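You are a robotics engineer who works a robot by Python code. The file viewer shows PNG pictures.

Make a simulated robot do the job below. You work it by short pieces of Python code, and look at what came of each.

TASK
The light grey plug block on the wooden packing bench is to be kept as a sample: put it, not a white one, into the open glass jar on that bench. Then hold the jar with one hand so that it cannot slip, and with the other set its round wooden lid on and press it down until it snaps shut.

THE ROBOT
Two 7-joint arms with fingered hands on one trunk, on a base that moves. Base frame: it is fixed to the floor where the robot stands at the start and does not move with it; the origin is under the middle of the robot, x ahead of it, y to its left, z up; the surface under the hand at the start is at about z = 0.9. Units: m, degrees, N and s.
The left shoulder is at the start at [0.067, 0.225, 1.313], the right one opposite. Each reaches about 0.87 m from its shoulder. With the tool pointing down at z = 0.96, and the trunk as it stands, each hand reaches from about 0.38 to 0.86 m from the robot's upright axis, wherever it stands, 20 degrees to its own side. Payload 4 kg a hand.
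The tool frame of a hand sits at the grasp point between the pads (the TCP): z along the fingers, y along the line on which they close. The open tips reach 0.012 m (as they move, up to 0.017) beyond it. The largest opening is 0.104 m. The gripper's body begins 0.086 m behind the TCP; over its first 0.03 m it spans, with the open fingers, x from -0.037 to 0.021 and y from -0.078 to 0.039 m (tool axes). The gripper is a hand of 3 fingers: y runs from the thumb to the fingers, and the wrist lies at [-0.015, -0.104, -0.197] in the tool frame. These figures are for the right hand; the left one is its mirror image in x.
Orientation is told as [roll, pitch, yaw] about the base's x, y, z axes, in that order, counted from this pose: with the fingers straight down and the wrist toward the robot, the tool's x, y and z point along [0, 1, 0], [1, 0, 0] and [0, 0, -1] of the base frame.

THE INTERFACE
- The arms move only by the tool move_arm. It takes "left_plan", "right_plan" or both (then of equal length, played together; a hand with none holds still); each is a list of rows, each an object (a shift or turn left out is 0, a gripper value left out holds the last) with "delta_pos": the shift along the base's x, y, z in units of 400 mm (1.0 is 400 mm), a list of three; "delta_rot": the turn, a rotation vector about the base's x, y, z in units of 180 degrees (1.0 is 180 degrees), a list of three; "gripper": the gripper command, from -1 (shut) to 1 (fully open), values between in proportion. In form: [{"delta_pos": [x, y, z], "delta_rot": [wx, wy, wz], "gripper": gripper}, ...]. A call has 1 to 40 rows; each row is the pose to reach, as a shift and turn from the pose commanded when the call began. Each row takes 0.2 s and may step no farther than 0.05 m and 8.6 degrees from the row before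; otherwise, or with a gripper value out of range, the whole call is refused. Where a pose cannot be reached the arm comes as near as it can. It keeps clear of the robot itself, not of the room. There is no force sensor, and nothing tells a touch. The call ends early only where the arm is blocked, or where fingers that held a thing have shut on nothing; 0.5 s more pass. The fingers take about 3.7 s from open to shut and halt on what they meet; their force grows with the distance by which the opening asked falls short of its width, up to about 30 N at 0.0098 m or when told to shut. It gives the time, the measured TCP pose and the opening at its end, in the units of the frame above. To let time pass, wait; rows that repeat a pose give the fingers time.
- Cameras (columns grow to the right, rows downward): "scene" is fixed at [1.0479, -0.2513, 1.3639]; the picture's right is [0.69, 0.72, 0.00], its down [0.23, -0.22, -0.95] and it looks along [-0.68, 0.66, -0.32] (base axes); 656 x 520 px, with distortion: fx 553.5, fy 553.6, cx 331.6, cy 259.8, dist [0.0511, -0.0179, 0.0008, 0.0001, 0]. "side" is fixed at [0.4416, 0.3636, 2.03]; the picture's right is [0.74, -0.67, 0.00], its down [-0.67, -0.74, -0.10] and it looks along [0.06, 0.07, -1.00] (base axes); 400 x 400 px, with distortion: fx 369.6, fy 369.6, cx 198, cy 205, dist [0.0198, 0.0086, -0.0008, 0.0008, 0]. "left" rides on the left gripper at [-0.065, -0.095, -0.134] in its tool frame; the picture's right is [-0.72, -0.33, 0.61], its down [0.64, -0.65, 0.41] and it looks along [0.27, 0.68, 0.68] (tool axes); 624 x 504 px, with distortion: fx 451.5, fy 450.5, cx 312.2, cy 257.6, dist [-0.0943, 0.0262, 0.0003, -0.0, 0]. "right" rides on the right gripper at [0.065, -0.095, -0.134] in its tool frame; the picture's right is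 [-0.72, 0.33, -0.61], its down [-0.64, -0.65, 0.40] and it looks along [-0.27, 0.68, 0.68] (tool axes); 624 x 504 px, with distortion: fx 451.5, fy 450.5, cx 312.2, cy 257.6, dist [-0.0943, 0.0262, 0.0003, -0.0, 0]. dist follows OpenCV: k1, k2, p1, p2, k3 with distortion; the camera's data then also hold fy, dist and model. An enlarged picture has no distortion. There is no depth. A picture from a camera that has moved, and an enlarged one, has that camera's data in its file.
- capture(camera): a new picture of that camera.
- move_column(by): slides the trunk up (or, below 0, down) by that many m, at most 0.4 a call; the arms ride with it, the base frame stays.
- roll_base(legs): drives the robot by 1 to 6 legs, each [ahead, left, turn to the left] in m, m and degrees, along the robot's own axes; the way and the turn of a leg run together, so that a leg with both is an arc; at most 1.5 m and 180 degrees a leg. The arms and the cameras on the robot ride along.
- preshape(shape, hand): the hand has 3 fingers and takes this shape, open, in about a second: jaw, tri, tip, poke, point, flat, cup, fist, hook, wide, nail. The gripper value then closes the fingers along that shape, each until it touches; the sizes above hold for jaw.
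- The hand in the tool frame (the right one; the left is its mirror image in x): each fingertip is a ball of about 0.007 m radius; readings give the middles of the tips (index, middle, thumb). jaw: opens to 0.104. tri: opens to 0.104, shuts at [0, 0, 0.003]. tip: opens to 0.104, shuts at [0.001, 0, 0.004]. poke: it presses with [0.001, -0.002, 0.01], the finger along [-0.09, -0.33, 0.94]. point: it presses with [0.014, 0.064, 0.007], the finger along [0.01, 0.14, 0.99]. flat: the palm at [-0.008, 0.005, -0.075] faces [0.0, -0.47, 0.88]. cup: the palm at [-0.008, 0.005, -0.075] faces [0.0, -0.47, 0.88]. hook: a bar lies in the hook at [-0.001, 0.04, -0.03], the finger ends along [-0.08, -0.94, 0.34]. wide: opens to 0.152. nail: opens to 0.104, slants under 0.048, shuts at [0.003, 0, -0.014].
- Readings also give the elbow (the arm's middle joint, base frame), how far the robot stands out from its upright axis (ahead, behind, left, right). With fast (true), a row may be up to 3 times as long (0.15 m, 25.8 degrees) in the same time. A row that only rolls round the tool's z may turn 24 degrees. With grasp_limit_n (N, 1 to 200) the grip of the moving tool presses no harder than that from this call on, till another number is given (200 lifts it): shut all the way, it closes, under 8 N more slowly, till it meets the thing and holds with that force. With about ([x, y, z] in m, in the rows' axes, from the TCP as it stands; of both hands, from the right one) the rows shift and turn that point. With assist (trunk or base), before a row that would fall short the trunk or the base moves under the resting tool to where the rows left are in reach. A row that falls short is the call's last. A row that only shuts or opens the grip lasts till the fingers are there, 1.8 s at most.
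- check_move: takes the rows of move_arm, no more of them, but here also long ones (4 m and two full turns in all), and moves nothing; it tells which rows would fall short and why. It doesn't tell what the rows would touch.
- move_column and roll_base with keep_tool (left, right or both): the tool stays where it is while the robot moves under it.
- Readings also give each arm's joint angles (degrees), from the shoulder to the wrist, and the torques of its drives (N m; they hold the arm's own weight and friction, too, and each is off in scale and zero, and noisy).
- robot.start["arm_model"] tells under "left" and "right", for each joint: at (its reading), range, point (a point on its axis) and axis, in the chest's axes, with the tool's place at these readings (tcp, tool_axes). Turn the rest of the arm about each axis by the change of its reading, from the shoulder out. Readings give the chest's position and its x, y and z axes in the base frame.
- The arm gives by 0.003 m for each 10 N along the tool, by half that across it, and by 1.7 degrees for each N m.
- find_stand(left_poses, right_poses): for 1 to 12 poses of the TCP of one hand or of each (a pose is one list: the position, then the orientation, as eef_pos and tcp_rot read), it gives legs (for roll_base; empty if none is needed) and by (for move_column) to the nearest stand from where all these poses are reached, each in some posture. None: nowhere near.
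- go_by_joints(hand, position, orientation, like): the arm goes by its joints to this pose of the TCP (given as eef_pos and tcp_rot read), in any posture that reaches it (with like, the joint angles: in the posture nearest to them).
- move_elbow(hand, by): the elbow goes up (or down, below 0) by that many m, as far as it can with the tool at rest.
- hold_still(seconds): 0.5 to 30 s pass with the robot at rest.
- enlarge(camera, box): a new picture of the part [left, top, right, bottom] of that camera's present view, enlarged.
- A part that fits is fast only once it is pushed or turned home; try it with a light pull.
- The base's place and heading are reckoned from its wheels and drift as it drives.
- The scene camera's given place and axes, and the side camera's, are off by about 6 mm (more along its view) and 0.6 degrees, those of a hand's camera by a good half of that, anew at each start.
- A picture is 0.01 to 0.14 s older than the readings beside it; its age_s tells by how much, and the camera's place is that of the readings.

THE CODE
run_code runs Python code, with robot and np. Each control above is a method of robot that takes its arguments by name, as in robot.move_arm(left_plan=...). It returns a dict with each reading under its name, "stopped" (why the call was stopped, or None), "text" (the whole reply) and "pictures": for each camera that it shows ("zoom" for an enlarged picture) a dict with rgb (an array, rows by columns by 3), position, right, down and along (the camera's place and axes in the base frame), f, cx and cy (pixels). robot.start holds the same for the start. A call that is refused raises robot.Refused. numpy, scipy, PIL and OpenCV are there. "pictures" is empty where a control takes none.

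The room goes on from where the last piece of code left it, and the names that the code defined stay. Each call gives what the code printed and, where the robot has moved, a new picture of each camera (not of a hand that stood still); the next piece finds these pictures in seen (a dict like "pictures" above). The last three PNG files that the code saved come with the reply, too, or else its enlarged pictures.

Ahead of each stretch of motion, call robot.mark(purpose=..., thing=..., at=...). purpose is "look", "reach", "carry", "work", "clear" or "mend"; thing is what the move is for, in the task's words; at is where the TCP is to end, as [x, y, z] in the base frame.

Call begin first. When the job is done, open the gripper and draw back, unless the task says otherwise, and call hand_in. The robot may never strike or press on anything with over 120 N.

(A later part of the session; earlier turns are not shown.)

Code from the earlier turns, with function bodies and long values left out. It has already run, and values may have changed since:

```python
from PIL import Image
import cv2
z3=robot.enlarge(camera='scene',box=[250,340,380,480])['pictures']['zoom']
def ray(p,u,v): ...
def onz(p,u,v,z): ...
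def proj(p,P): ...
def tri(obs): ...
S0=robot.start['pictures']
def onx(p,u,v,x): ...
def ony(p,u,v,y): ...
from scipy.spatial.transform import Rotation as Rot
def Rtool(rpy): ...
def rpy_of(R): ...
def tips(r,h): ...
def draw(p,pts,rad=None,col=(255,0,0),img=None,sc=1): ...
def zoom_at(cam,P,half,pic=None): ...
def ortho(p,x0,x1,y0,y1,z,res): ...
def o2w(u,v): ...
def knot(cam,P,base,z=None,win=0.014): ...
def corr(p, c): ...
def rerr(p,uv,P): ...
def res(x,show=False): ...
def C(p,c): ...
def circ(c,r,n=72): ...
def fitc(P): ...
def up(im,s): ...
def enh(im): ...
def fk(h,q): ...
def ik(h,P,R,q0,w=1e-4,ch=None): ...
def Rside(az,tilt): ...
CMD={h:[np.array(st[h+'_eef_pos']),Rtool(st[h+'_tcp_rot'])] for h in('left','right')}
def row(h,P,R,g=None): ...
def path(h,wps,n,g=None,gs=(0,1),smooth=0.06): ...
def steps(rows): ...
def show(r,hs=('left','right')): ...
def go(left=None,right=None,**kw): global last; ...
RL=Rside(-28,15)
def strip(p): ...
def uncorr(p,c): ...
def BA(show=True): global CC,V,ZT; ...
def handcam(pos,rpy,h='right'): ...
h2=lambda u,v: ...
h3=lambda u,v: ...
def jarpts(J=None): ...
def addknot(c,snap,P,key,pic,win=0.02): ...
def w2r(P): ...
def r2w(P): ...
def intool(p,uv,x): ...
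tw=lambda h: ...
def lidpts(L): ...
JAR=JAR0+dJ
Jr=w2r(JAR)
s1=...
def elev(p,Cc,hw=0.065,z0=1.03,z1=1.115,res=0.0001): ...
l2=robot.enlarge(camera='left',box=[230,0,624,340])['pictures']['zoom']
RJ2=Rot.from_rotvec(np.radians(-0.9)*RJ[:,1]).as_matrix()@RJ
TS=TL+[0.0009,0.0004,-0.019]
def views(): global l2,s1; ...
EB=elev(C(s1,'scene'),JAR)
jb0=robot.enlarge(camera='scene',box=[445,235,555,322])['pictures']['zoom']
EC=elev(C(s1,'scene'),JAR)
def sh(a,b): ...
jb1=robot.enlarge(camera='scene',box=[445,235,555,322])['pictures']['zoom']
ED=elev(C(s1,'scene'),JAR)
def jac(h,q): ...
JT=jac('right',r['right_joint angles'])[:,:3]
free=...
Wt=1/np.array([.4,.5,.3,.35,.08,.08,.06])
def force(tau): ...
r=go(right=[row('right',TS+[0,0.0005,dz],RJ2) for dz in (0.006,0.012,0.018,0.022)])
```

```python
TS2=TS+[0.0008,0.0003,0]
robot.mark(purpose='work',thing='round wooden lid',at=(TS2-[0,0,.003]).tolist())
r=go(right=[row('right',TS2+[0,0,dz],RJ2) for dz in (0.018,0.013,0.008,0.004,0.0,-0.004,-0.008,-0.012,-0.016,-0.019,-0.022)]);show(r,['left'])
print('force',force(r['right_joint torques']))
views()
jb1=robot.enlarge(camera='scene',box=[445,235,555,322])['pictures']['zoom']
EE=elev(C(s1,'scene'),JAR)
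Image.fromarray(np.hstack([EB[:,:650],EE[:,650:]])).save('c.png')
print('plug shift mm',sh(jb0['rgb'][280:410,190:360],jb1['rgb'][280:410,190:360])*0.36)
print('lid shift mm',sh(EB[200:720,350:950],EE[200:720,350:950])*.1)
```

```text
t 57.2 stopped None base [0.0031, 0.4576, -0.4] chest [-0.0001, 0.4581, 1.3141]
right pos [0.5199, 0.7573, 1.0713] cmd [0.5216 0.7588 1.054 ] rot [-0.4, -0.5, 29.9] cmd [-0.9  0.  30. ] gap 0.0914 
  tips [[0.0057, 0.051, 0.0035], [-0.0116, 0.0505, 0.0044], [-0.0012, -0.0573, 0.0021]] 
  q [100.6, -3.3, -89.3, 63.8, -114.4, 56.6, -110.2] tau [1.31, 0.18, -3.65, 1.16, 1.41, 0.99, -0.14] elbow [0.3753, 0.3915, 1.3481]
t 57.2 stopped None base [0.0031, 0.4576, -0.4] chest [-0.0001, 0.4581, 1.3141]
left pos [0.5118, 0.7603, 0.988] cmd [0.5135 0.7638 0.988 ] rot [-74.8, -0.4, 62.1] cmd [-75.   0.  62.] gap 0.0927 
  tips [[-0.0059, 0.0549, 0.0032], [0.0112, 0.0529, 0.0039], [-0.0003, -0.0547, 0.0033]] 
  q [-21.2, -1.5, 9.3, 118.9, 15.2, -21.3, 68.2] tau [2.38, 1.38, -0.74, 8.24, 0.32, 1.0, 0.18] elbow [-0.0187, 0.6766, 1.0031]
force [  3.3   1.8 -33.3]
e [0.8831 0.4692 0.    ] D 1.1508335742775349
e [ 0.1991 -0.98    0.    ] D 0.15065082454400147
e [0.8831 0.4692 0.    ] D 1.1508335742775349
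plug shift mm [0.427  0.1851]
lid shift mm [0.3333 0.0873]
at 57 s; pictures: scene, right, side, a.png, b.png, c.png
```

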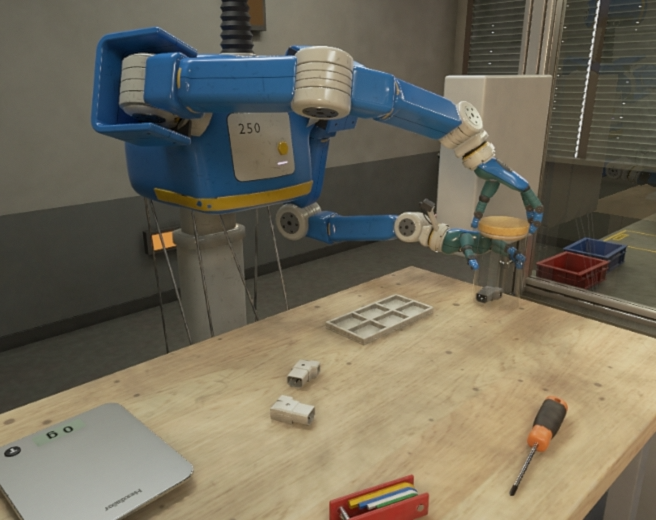

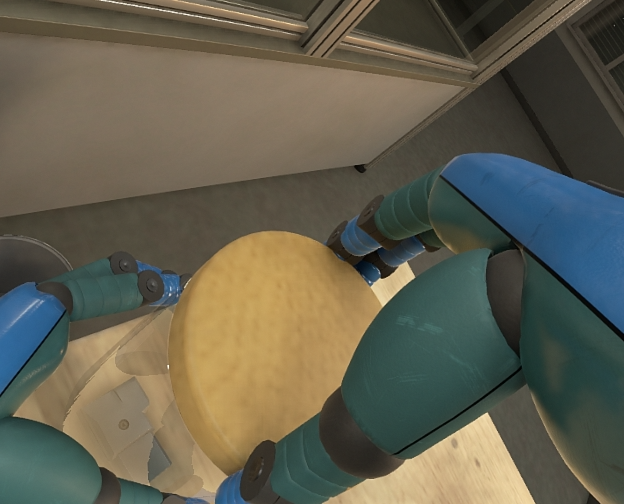

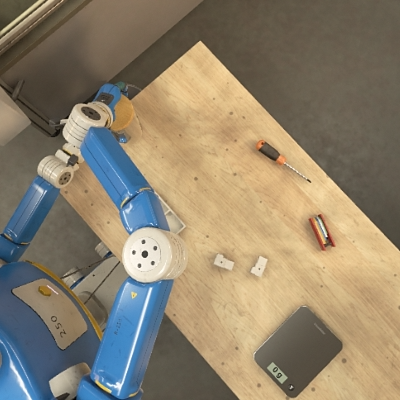

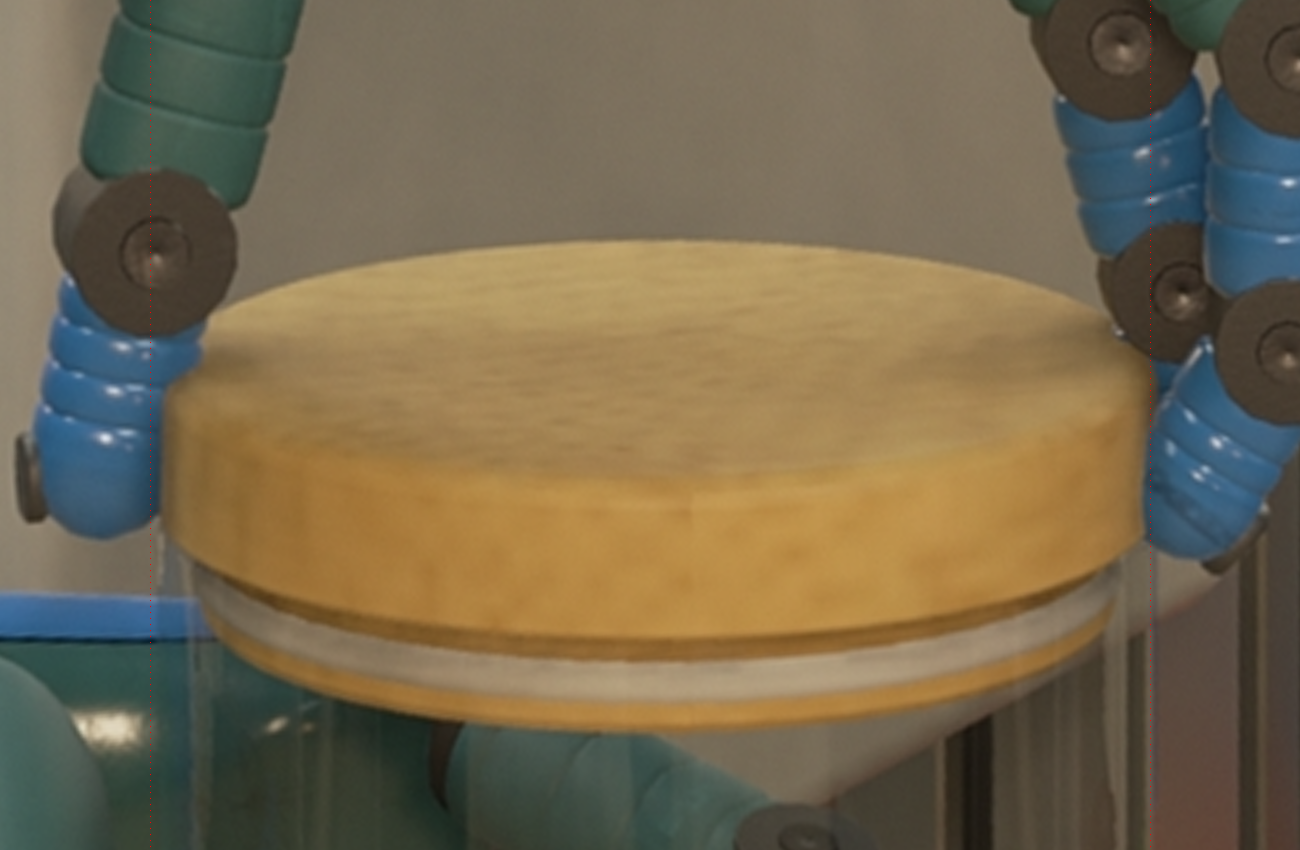

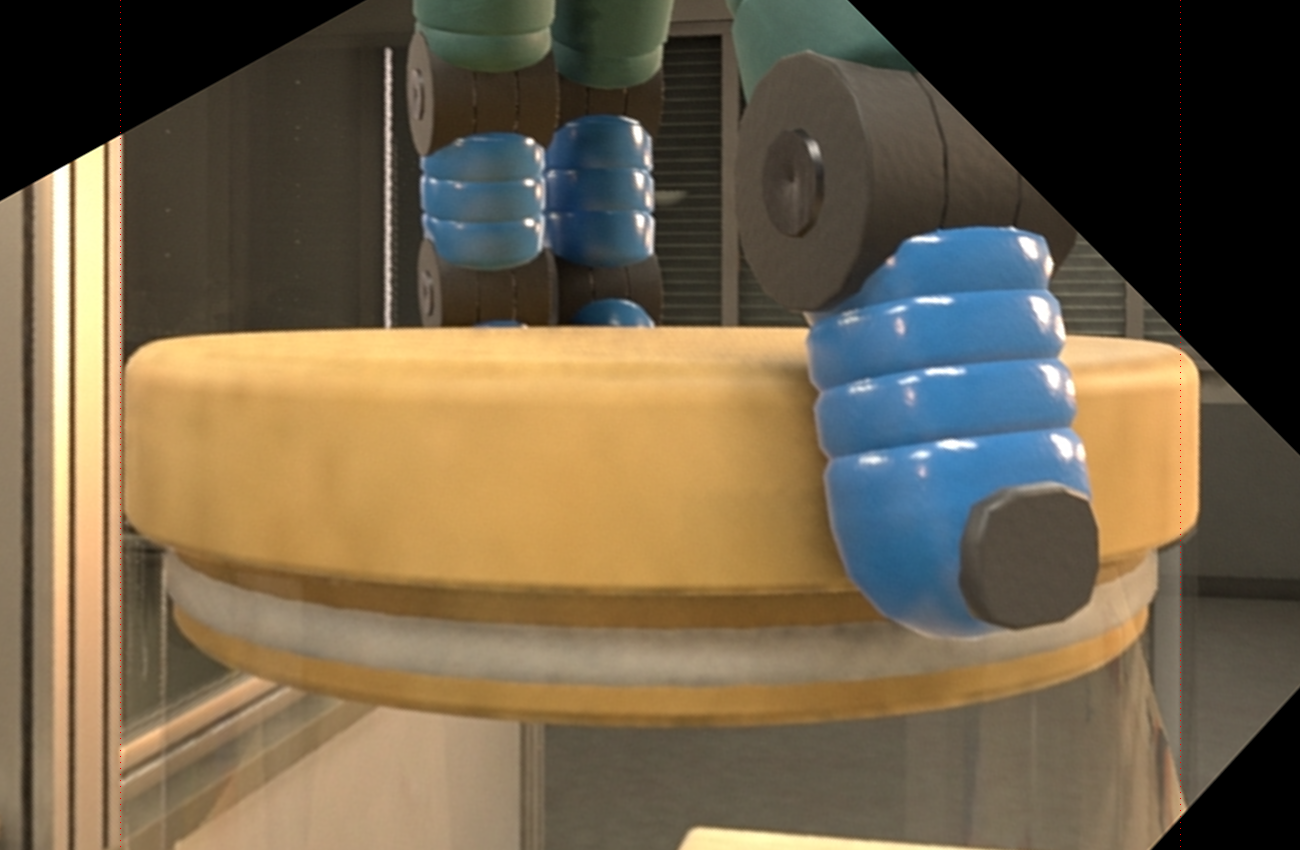

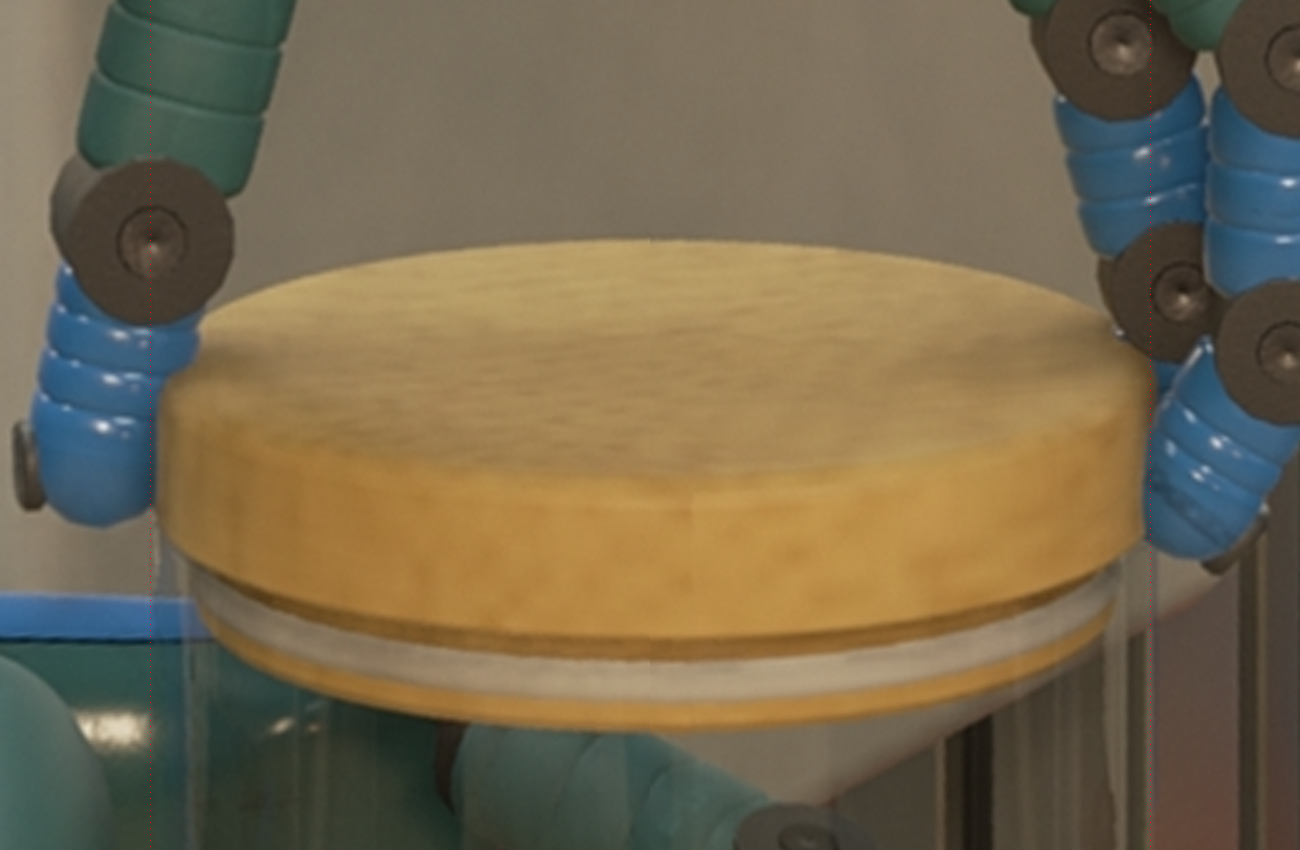

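```python
r=go(right=[row('right',TS2+[0,0,dz],RJ2) for dz in (-0.016,-0.010,-0.006,-0.003,-0.0012)]);show(r,['left'])
print('force',force(r['right_joint torques']))
views()
jb2=robot.enlarge(camera='scene',box=[445,235,555,322])['pictures']['zoom']
EF=elev(C(s1,'scene'),JAR)
Image.fromarray(np.hstack([EE[:,:650],EF[:,650:]])).save('a.png')
print('plug shift mm',sh(jb1['rgb'][280:410,190:360],jb2['rgb'][280:410,190:360])*0.36)
print('lid shift mm',sh(EE[200:720,350:950],EF[200:720,350:950])*.1)
```

```text
t 58.4 stopped None base [0.0031, 0.4576, -0.4] chest [0.0042, 0.4603, 1.3139]
right pos [0.5196, 0.7585, 1.0747] cmd [0.5216 0.7588 1.0748] rot [-0.5, 0.1, 30.0] cmd [-0.9  0.  30. ] gap 0.0921 
  tips [[0.0059, 0.0516, 0.0044], [-0.0112, 0.0509, 0.0037], [-0.0007, -0.056, 0.0018]] 
  q [101.2, -2.6, -89.1, 65.2, -113.9, 57.3, -110.0] tau [15.28, 8.04, 6.25, -1.51, -0.6, 0.01, 0.15] elbow [0.3776, 0.3883, 1.3523]
t 58.4 stopped None base [0.0031, 0.4576, -0.4] chest [0.0042, 0.4603, 1.3139]
left pos [0.5136, 0.7623, 0.9884] cmd [0.5135 0.7638 0.988 ] rot [-75.0, -0.3, 62.3] cmd [-75.   0.  62.] gap 0.0924 
  tips [[-0.0062, 0.054, 0.0039], [0.0116, 0.0526, 0.0039], [0.0005, -0.0565, 0.003]] 
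  q [-21.6, -1.7, 9.2, 119.5, 15.0, -21.4, 68.1] tau [2.15, 0.99, 0.38, 6.93, -0.1, 0.96, 0.13] elbow [-0.0203, 0.6751, 1.0043]
force [ 0.5 -1.6  0.2]
e [0.8831 0.4692 0.    ] D 1.1508335742775349
e [ 0.2007 -0.9796  0.    ] D 0.146923192737319
e [0.8831 0.4692 0.    ] D 1.1508335742775349
plug shift mm [ 0.1812 -0.027 ]
lid shift mm [ 0.1845 -0.0695]
at 58 s; pictures: scene, side, b.png, a.png
```

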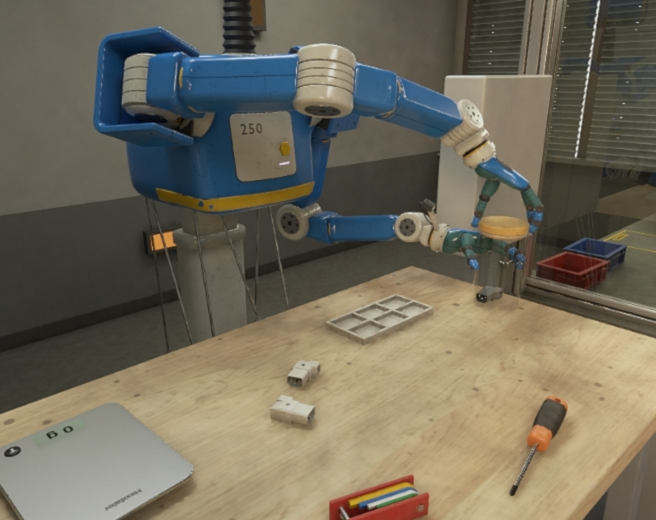

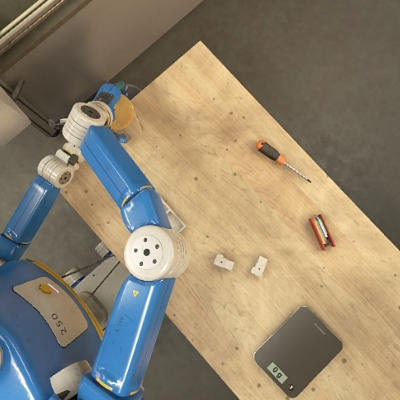

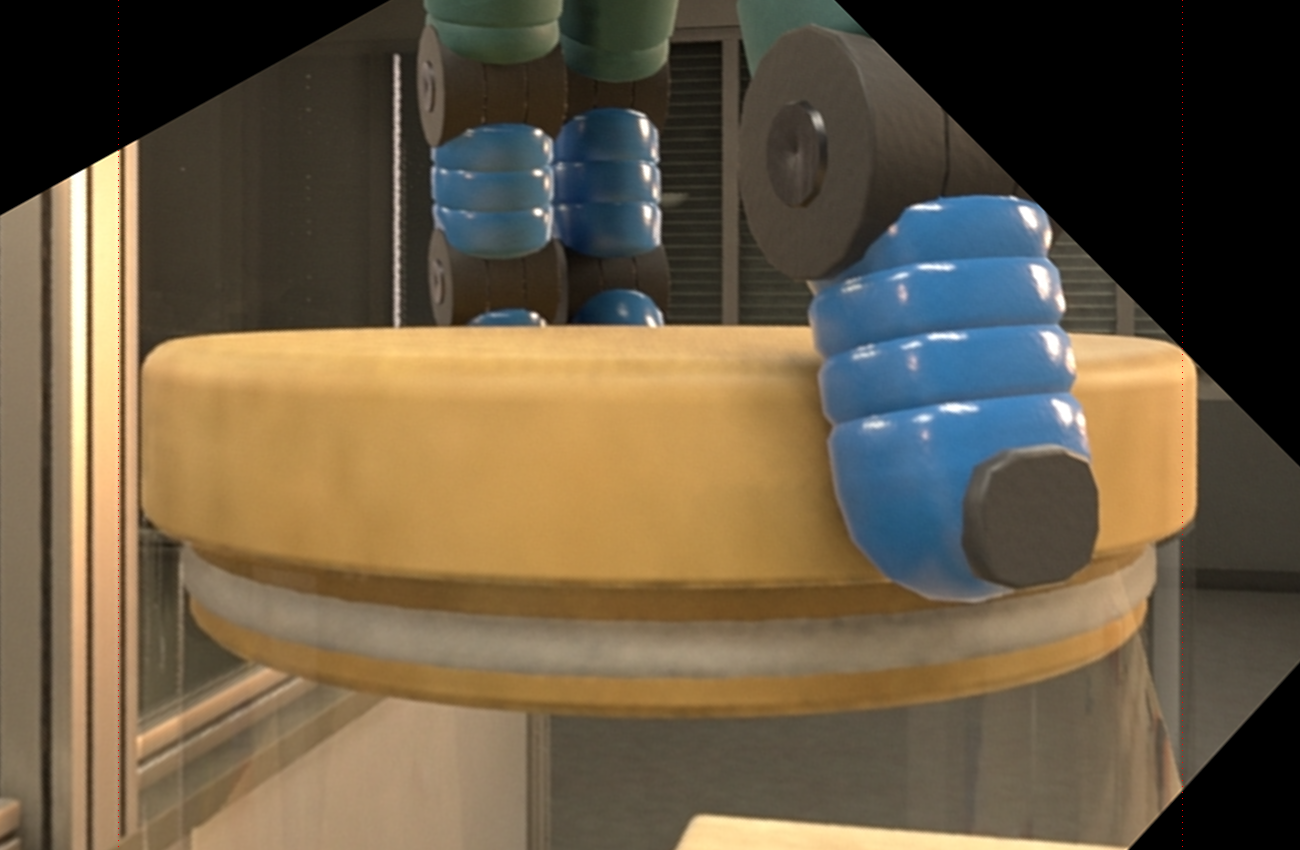

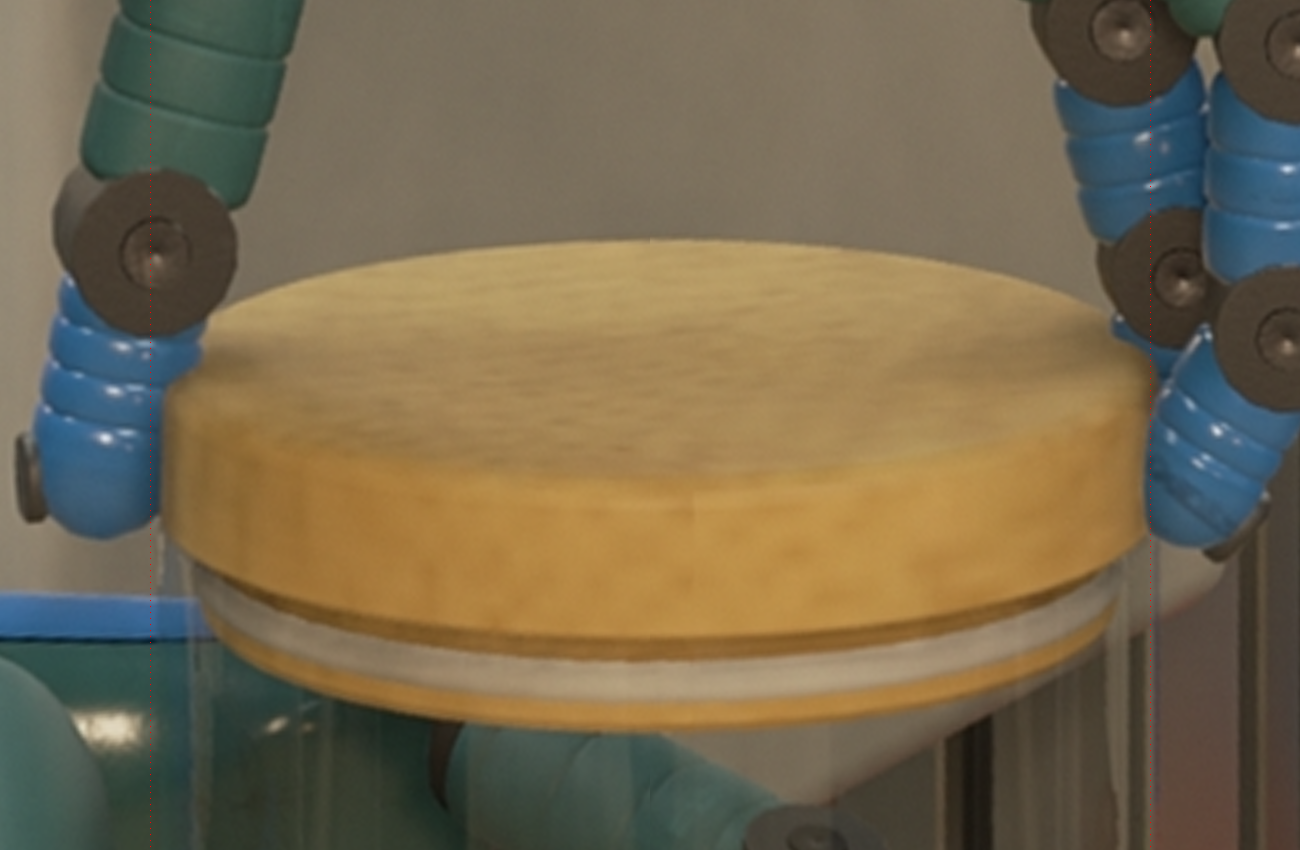

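```python
r=go(right=[row('right',TS2+[0,0,0.0001],RJ2)]);show(r,['left'])
print('force',force(r['right_joint torques']))
views()
jb2=robot.enlarge(camera='scene',box=[445,235,555,322])['pictures']['zoom']
EG=elev(C(s1,'scene'),JAR)
Image.fromarray(np.hstack([EE[:,:650],EG[:,650:]])).save('a.png')
print('plug shift mm',sh(jb1['rgb'][280:410,190:360],jb2['rgb'][280:410,190:360])*0.36)
print('lid shift mm',sh(EE[200:720,350:950],EG[200:720,350:950])*.1,'thumb shift',sh(EF[0:330,20:330],EG[0:330,20:330])*.1)
```

```text
t 58.8 stopped None base [0.0031, 0.4576, -0.4] chest [0.0046, 0.4606, 1.314]
right pos [0.5198, 0.7585, 1.0749] cmd [0.5216 0.7588 1.0761] rot [-0.6, 0.1, 30.0] cmd [-0.9  0.  30. ] gap 0.0922 
  tips [[0.0059, 0.0516, 0.0044], [-0.0112, 0.0509, 0.0037], [0.0005, -0.0556, 0.0013]] 
  q [101.3, -2.5, -89.1, 65.3, -113.8, 57.4, -110.0] tau [16.16, 7.32, 7.47, -2.0, -0.84, -0.31, 0.2] elbow [0.3769, 0.3878, 1.3529]
t 58.8 stopped None base [0.0031, 0.4576, -0.4] chest [0.0046, 0.4606, 1.314]
left pos [0.5138, 0.7623, 0.9884] cmd [0.5135 0.7638 0.988 ] rot [-75.0, -0.3, 62.3] cmd [-75.   0.  62.] gap 0.0924 
  tips [[-0.0062, 0.054, 0.0039], [0.0116, 0.0526, 0.0039], [0.0005, -0.0565, 0.003]] 
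  q [-21.6, -1.8, 9.2, 119.6, 15.0, -21.4, 68.1] tau [2.24, 1.74, 0.36, 6.65, 0.08, 0.91, 0.16] elbow [-0.0191, 0.6749, 1.0059]
force [ 0.8 -0.2  2.2]
e [0.8831 0.4692 0.    ] D 1.1508335742775349
e [ 0.2009 -0.9796  0.    ] D 0.14682536866321882
e [0.8831 0.4692 0.    ] D 1.1508335742775349
plug shift mm [ 0.2673 -0.0311]
lid shift mm [ 0.315  -0.0736] thumb shift [ 0.2262 -0.2325]
at 59 s; pictures: scene, side, b.png, a.png
```

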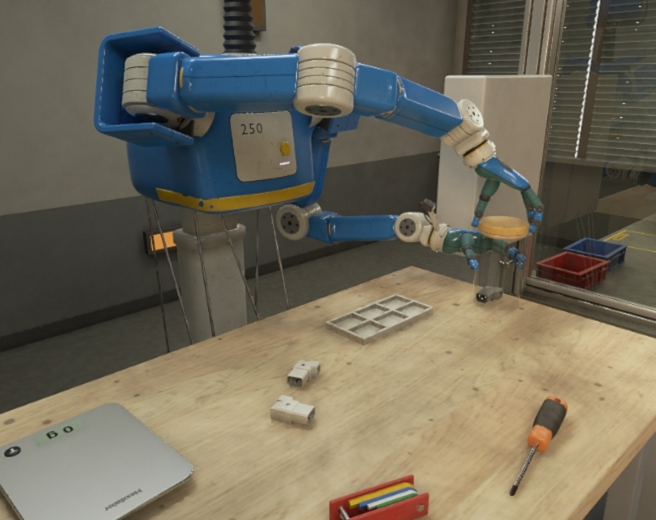

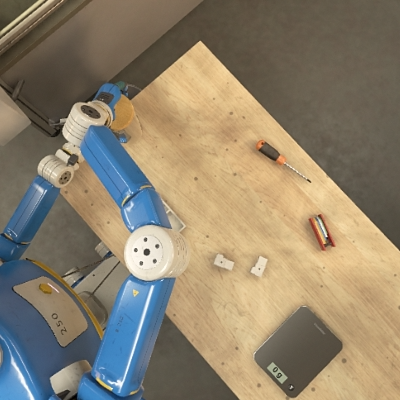

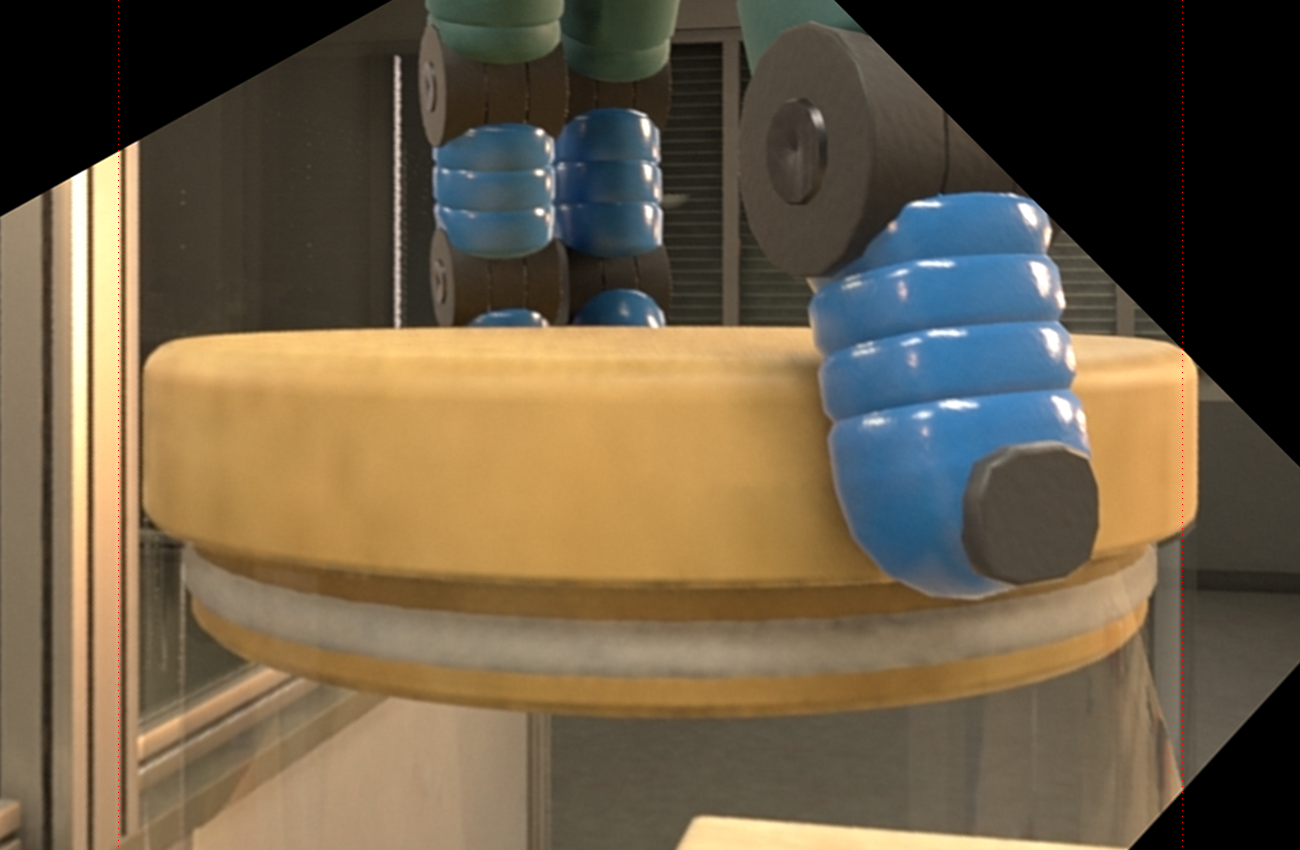

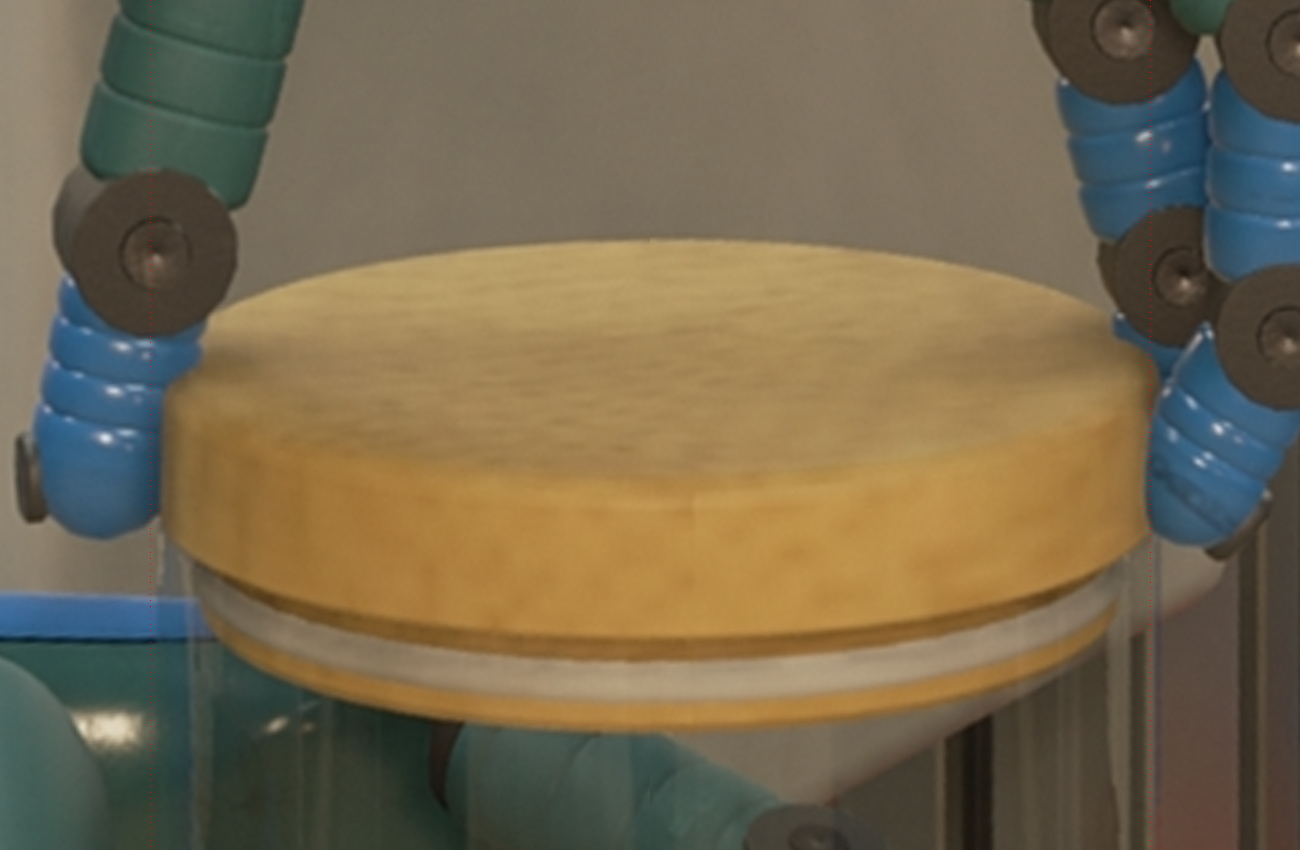

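```python
RE=TS2+[0.02,-0.17,0.11];LE=np.array([0.385,0.828,1.02])
robot.mark(purpose='clear',thing='round wooden lid',at=RE.tolist())
base_=TS2-[0,0,.003]
rr=[row('right',base_,RJ2),row('right',base_,RJ2,0.68)]
save=CMD['right'][0].copy();CMD['right'][0]=base_
tail=path('right',[(base_+[0,0,.075],RJ2),(RE,RJ2)],11);CMD['right'][0]=save
for x in tail: x['delta_pos']=(np.array(x['delta_pos'])+(base_-save)/.4).tolist()
ck=robot.check_move(right_plan=rr+tail)['text'];print(steps(rr+tail),ck)
if 'every row is in reach' in ck:
    r=go(right=rr)
    if r['right_finger_gap']>0.115:
        r=go(right=path('right',[(base_+[0,0,.075],RJ2),(RE,RJ2)],11))
        s1=robot.enlarge(camera='scene',box=[450,180,560,267])['pictures']['zoom'];EH=elev(C(s1,'scene'),JAR)
        d=sh(EE[200:720,350:950],EH[200:720,350:950])*.1;print('lid shift mm',d)
        Image.fromarray(np.hstack([EE[:,:650],EH[:,650:]])).save('a.png')
        if abs(d[1])<0.35:
            robot.mark(purpose='clear',thing='glass jar',at=LE.tolist())
            r=go(left=[{'gripper':0.68}])
            if r['left_finger_gap']>0.115:
                r=go(left=path('left',[(LE,RL)],9))
        zf=robot.enlarge(camera='scene',box=[430,195,580,320])['pictures']['zoom'];Image.fromarray(zf['rgb']).save('b.png')
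```

```text
(np.float64(0.03026083927361249), np.float64(1.0281534429686887e-14)) every row is in reach
right fingertips at the last pose, as now bent (base frame): [[0.582, 0.619, 1.182], [0.59, 0.604, 1.183], [0.492, 0.56, 1.184]]
t 60.3 stopped None base [0.0031, 0.4576, -0.4] chest [0.0039, 0.4613, 1.3123]
right pos [0.5187, 0.7589, 1.0725] cmd [0.5216 0.7588 1.073 ] rot [-0.6, -0.1, 29.9] cmd [-0.9  0.  30. ] gap 0.1274 
  tips [[0.0057, 0.0699, -0.0039], [-0.0106, 0.0719, -0.0033], [0.0006, -0.0704, -0.0053]] 
  q [101.2, -2.5, -89.3, 65.5, -114.3, 57.2, -109.5] tau [14.67, 6.81, 6.68, -1.17, -0.4, -0.33, 0.21] elbow [0.3781, 0.3872, 1.353]
t 62.8 stopped None base [0.0031, 0.4576, -0.4] chest [0.0034, 0.4586, 1.3128]
right pos [0.5419, 0.588, 1.1876] cmd [0.5416 0.5888 1.186 ] rot [-0.4, -0.2, 30.0] cmd [-0.9  0.  30. ] gap 0.1273 
  tips [[0.0057, 0.0699, -0.0039], [-0.0106, 0.0719, -0.0033], [0.0006, -0.0704, -0.0053]] 
  q [103.3, 32.6, -82.8, 98.7, -108.5, 62.7, -114.1] tau [15.4, 5.0, 7.95, -1.67, -0.39, -0.28, 0.15] elbow [0.3975, 0.2089, 1.4267]
e [0.8831 0.4692 0.    ] D 1.1508335742775349
lid shift mm [ 0.1102 -0.1235]
t 64.2 stopped None base [0.0031, 0.4576, -0.4] chest [0.0036, 0.4588, 1.3128]
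left pos [0.5131, 0.7606, 0.9884] cmd [0.5135 0.7638 0.988 ] rot [-74.8, -0.1, 62.2] cmd [-75.   0.  62.] gap 0.1284 
  tips [[-0.0063, 0.0713, -0.0038], [0.0112, 0.0721, -0.0027], [-0.0001, -0.0715, -0.0048]] 
  q [-21.5, -1.6, 9.3, 119.7, 15.1, -21.7, 68.3] tau [3.45, 1.11, 0.21, 7.19, 0.02, 0.95, 0.13] elbow [-0.0187, 0.6779, 1.0054]
t 66.7 stopped None base [0.0031, 0.4576, -0.4] chest [0.0031, 0.4591, 1.3128]
left pos [0.3838, 0.8261, 1.0195] cmd [0.385 0.828 1.02 ] rot [-74.8, -0.1, 62.2] cmd [-75.   0.  62.] gap 0.1283 
  tips [[-0.0063, 0.0713, -0.0038], [0.0112, 0.0721, -0.0027], [-0.0001, -0.0715, -0.0048]] 
  q [-45.4, 14.1, 13.3, 132.2, 32.2, -12.8, 72.4] tau [-3.16, 4.61, 2.69, 6.32, -0.04, 1.01, 0.12] elbow [-0.152, 0.7466, 1.0789]
at 67 s; pictures: scene, right, left, side, a.png, b.png
```

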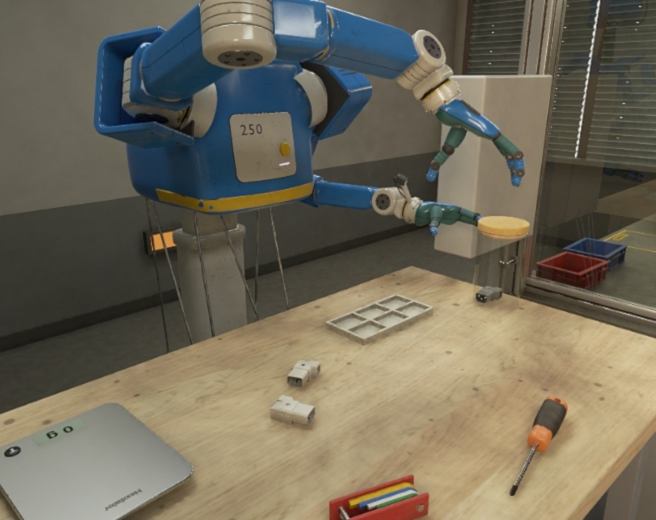

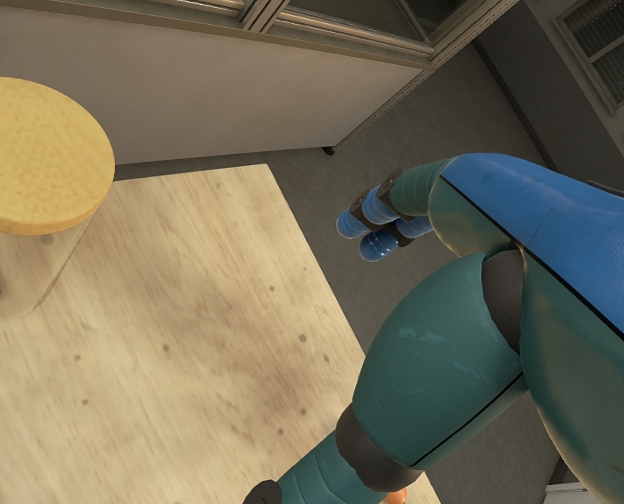

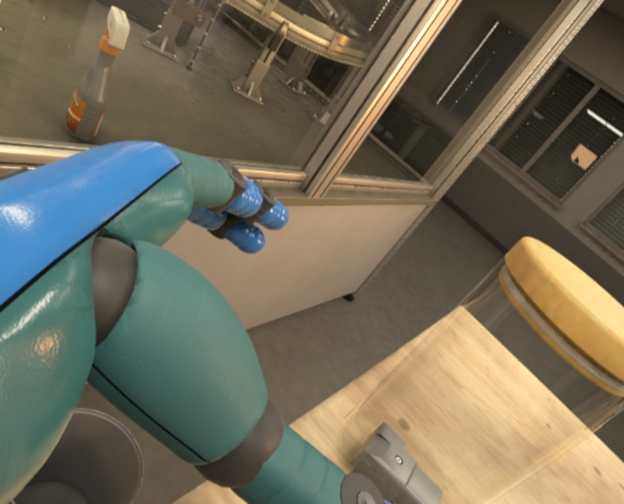

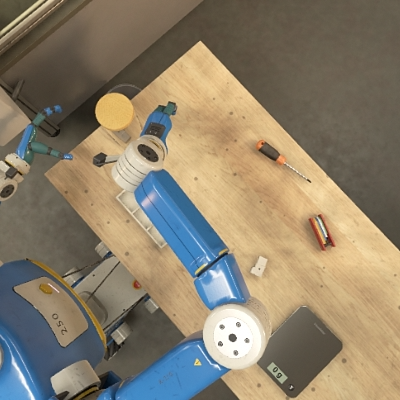

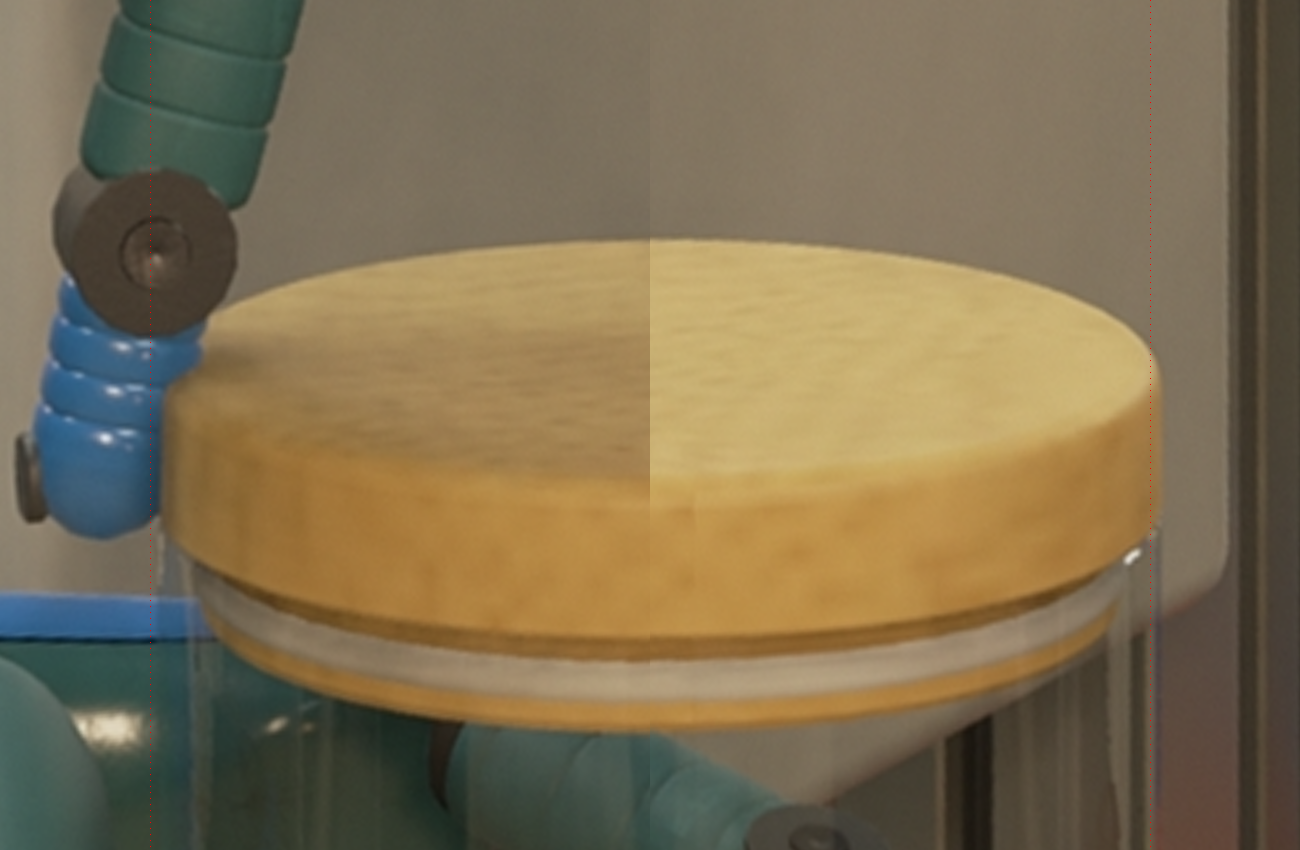

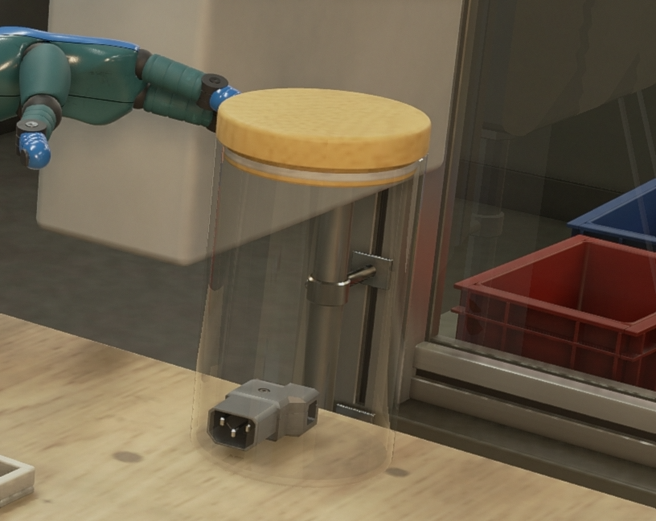

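```python
s1=robot.enlarge(camera='scene',box=[450,180,560,267])['pictures']['zoom'];EI=elev(C(s1,'scene'),JAR)
print('lid shift vs pressed, mm',sh(EE[200:720,350:950],EI[200:720,350:950])*.1)
zw2=robot.enlarge(camera='scene',box=[250,340,380,480])['pictures']['zoom']
now=robot.capture(camera='scene')['pictures']['scene']
Image.fromarray(np.vstack([np.hstack([z3['rgb'],zw2['rgb']]),np.hstack([S0['scene']['rgb'],now['rgb']])[240:]])).save('a.png')
```

```text
e [0.8831 0.4692 0.    ] D 1.1508335742775349
lid shift vs pressed, mm [-0.5081  0.1086]
at 67 s; pictures: a.png
```

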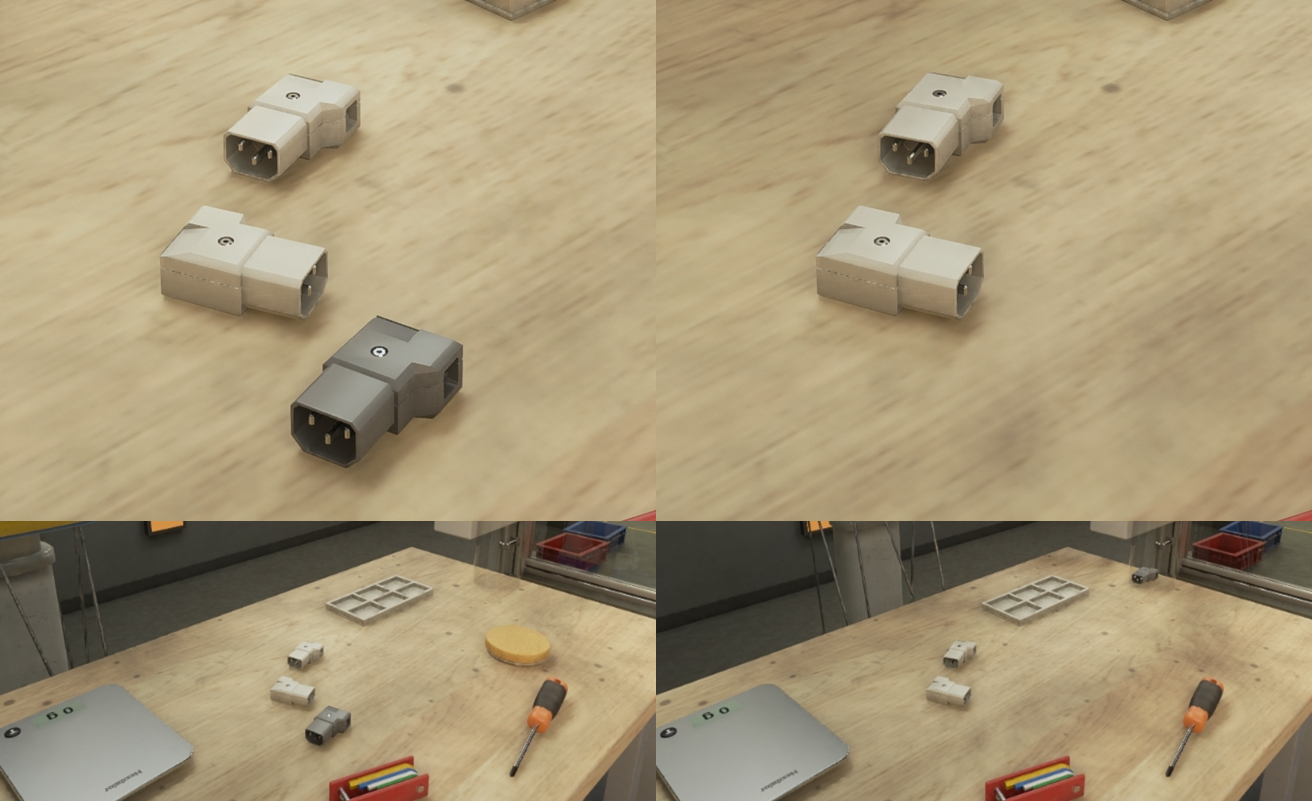

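Request:
hand_in()

```text
Handed in.
```

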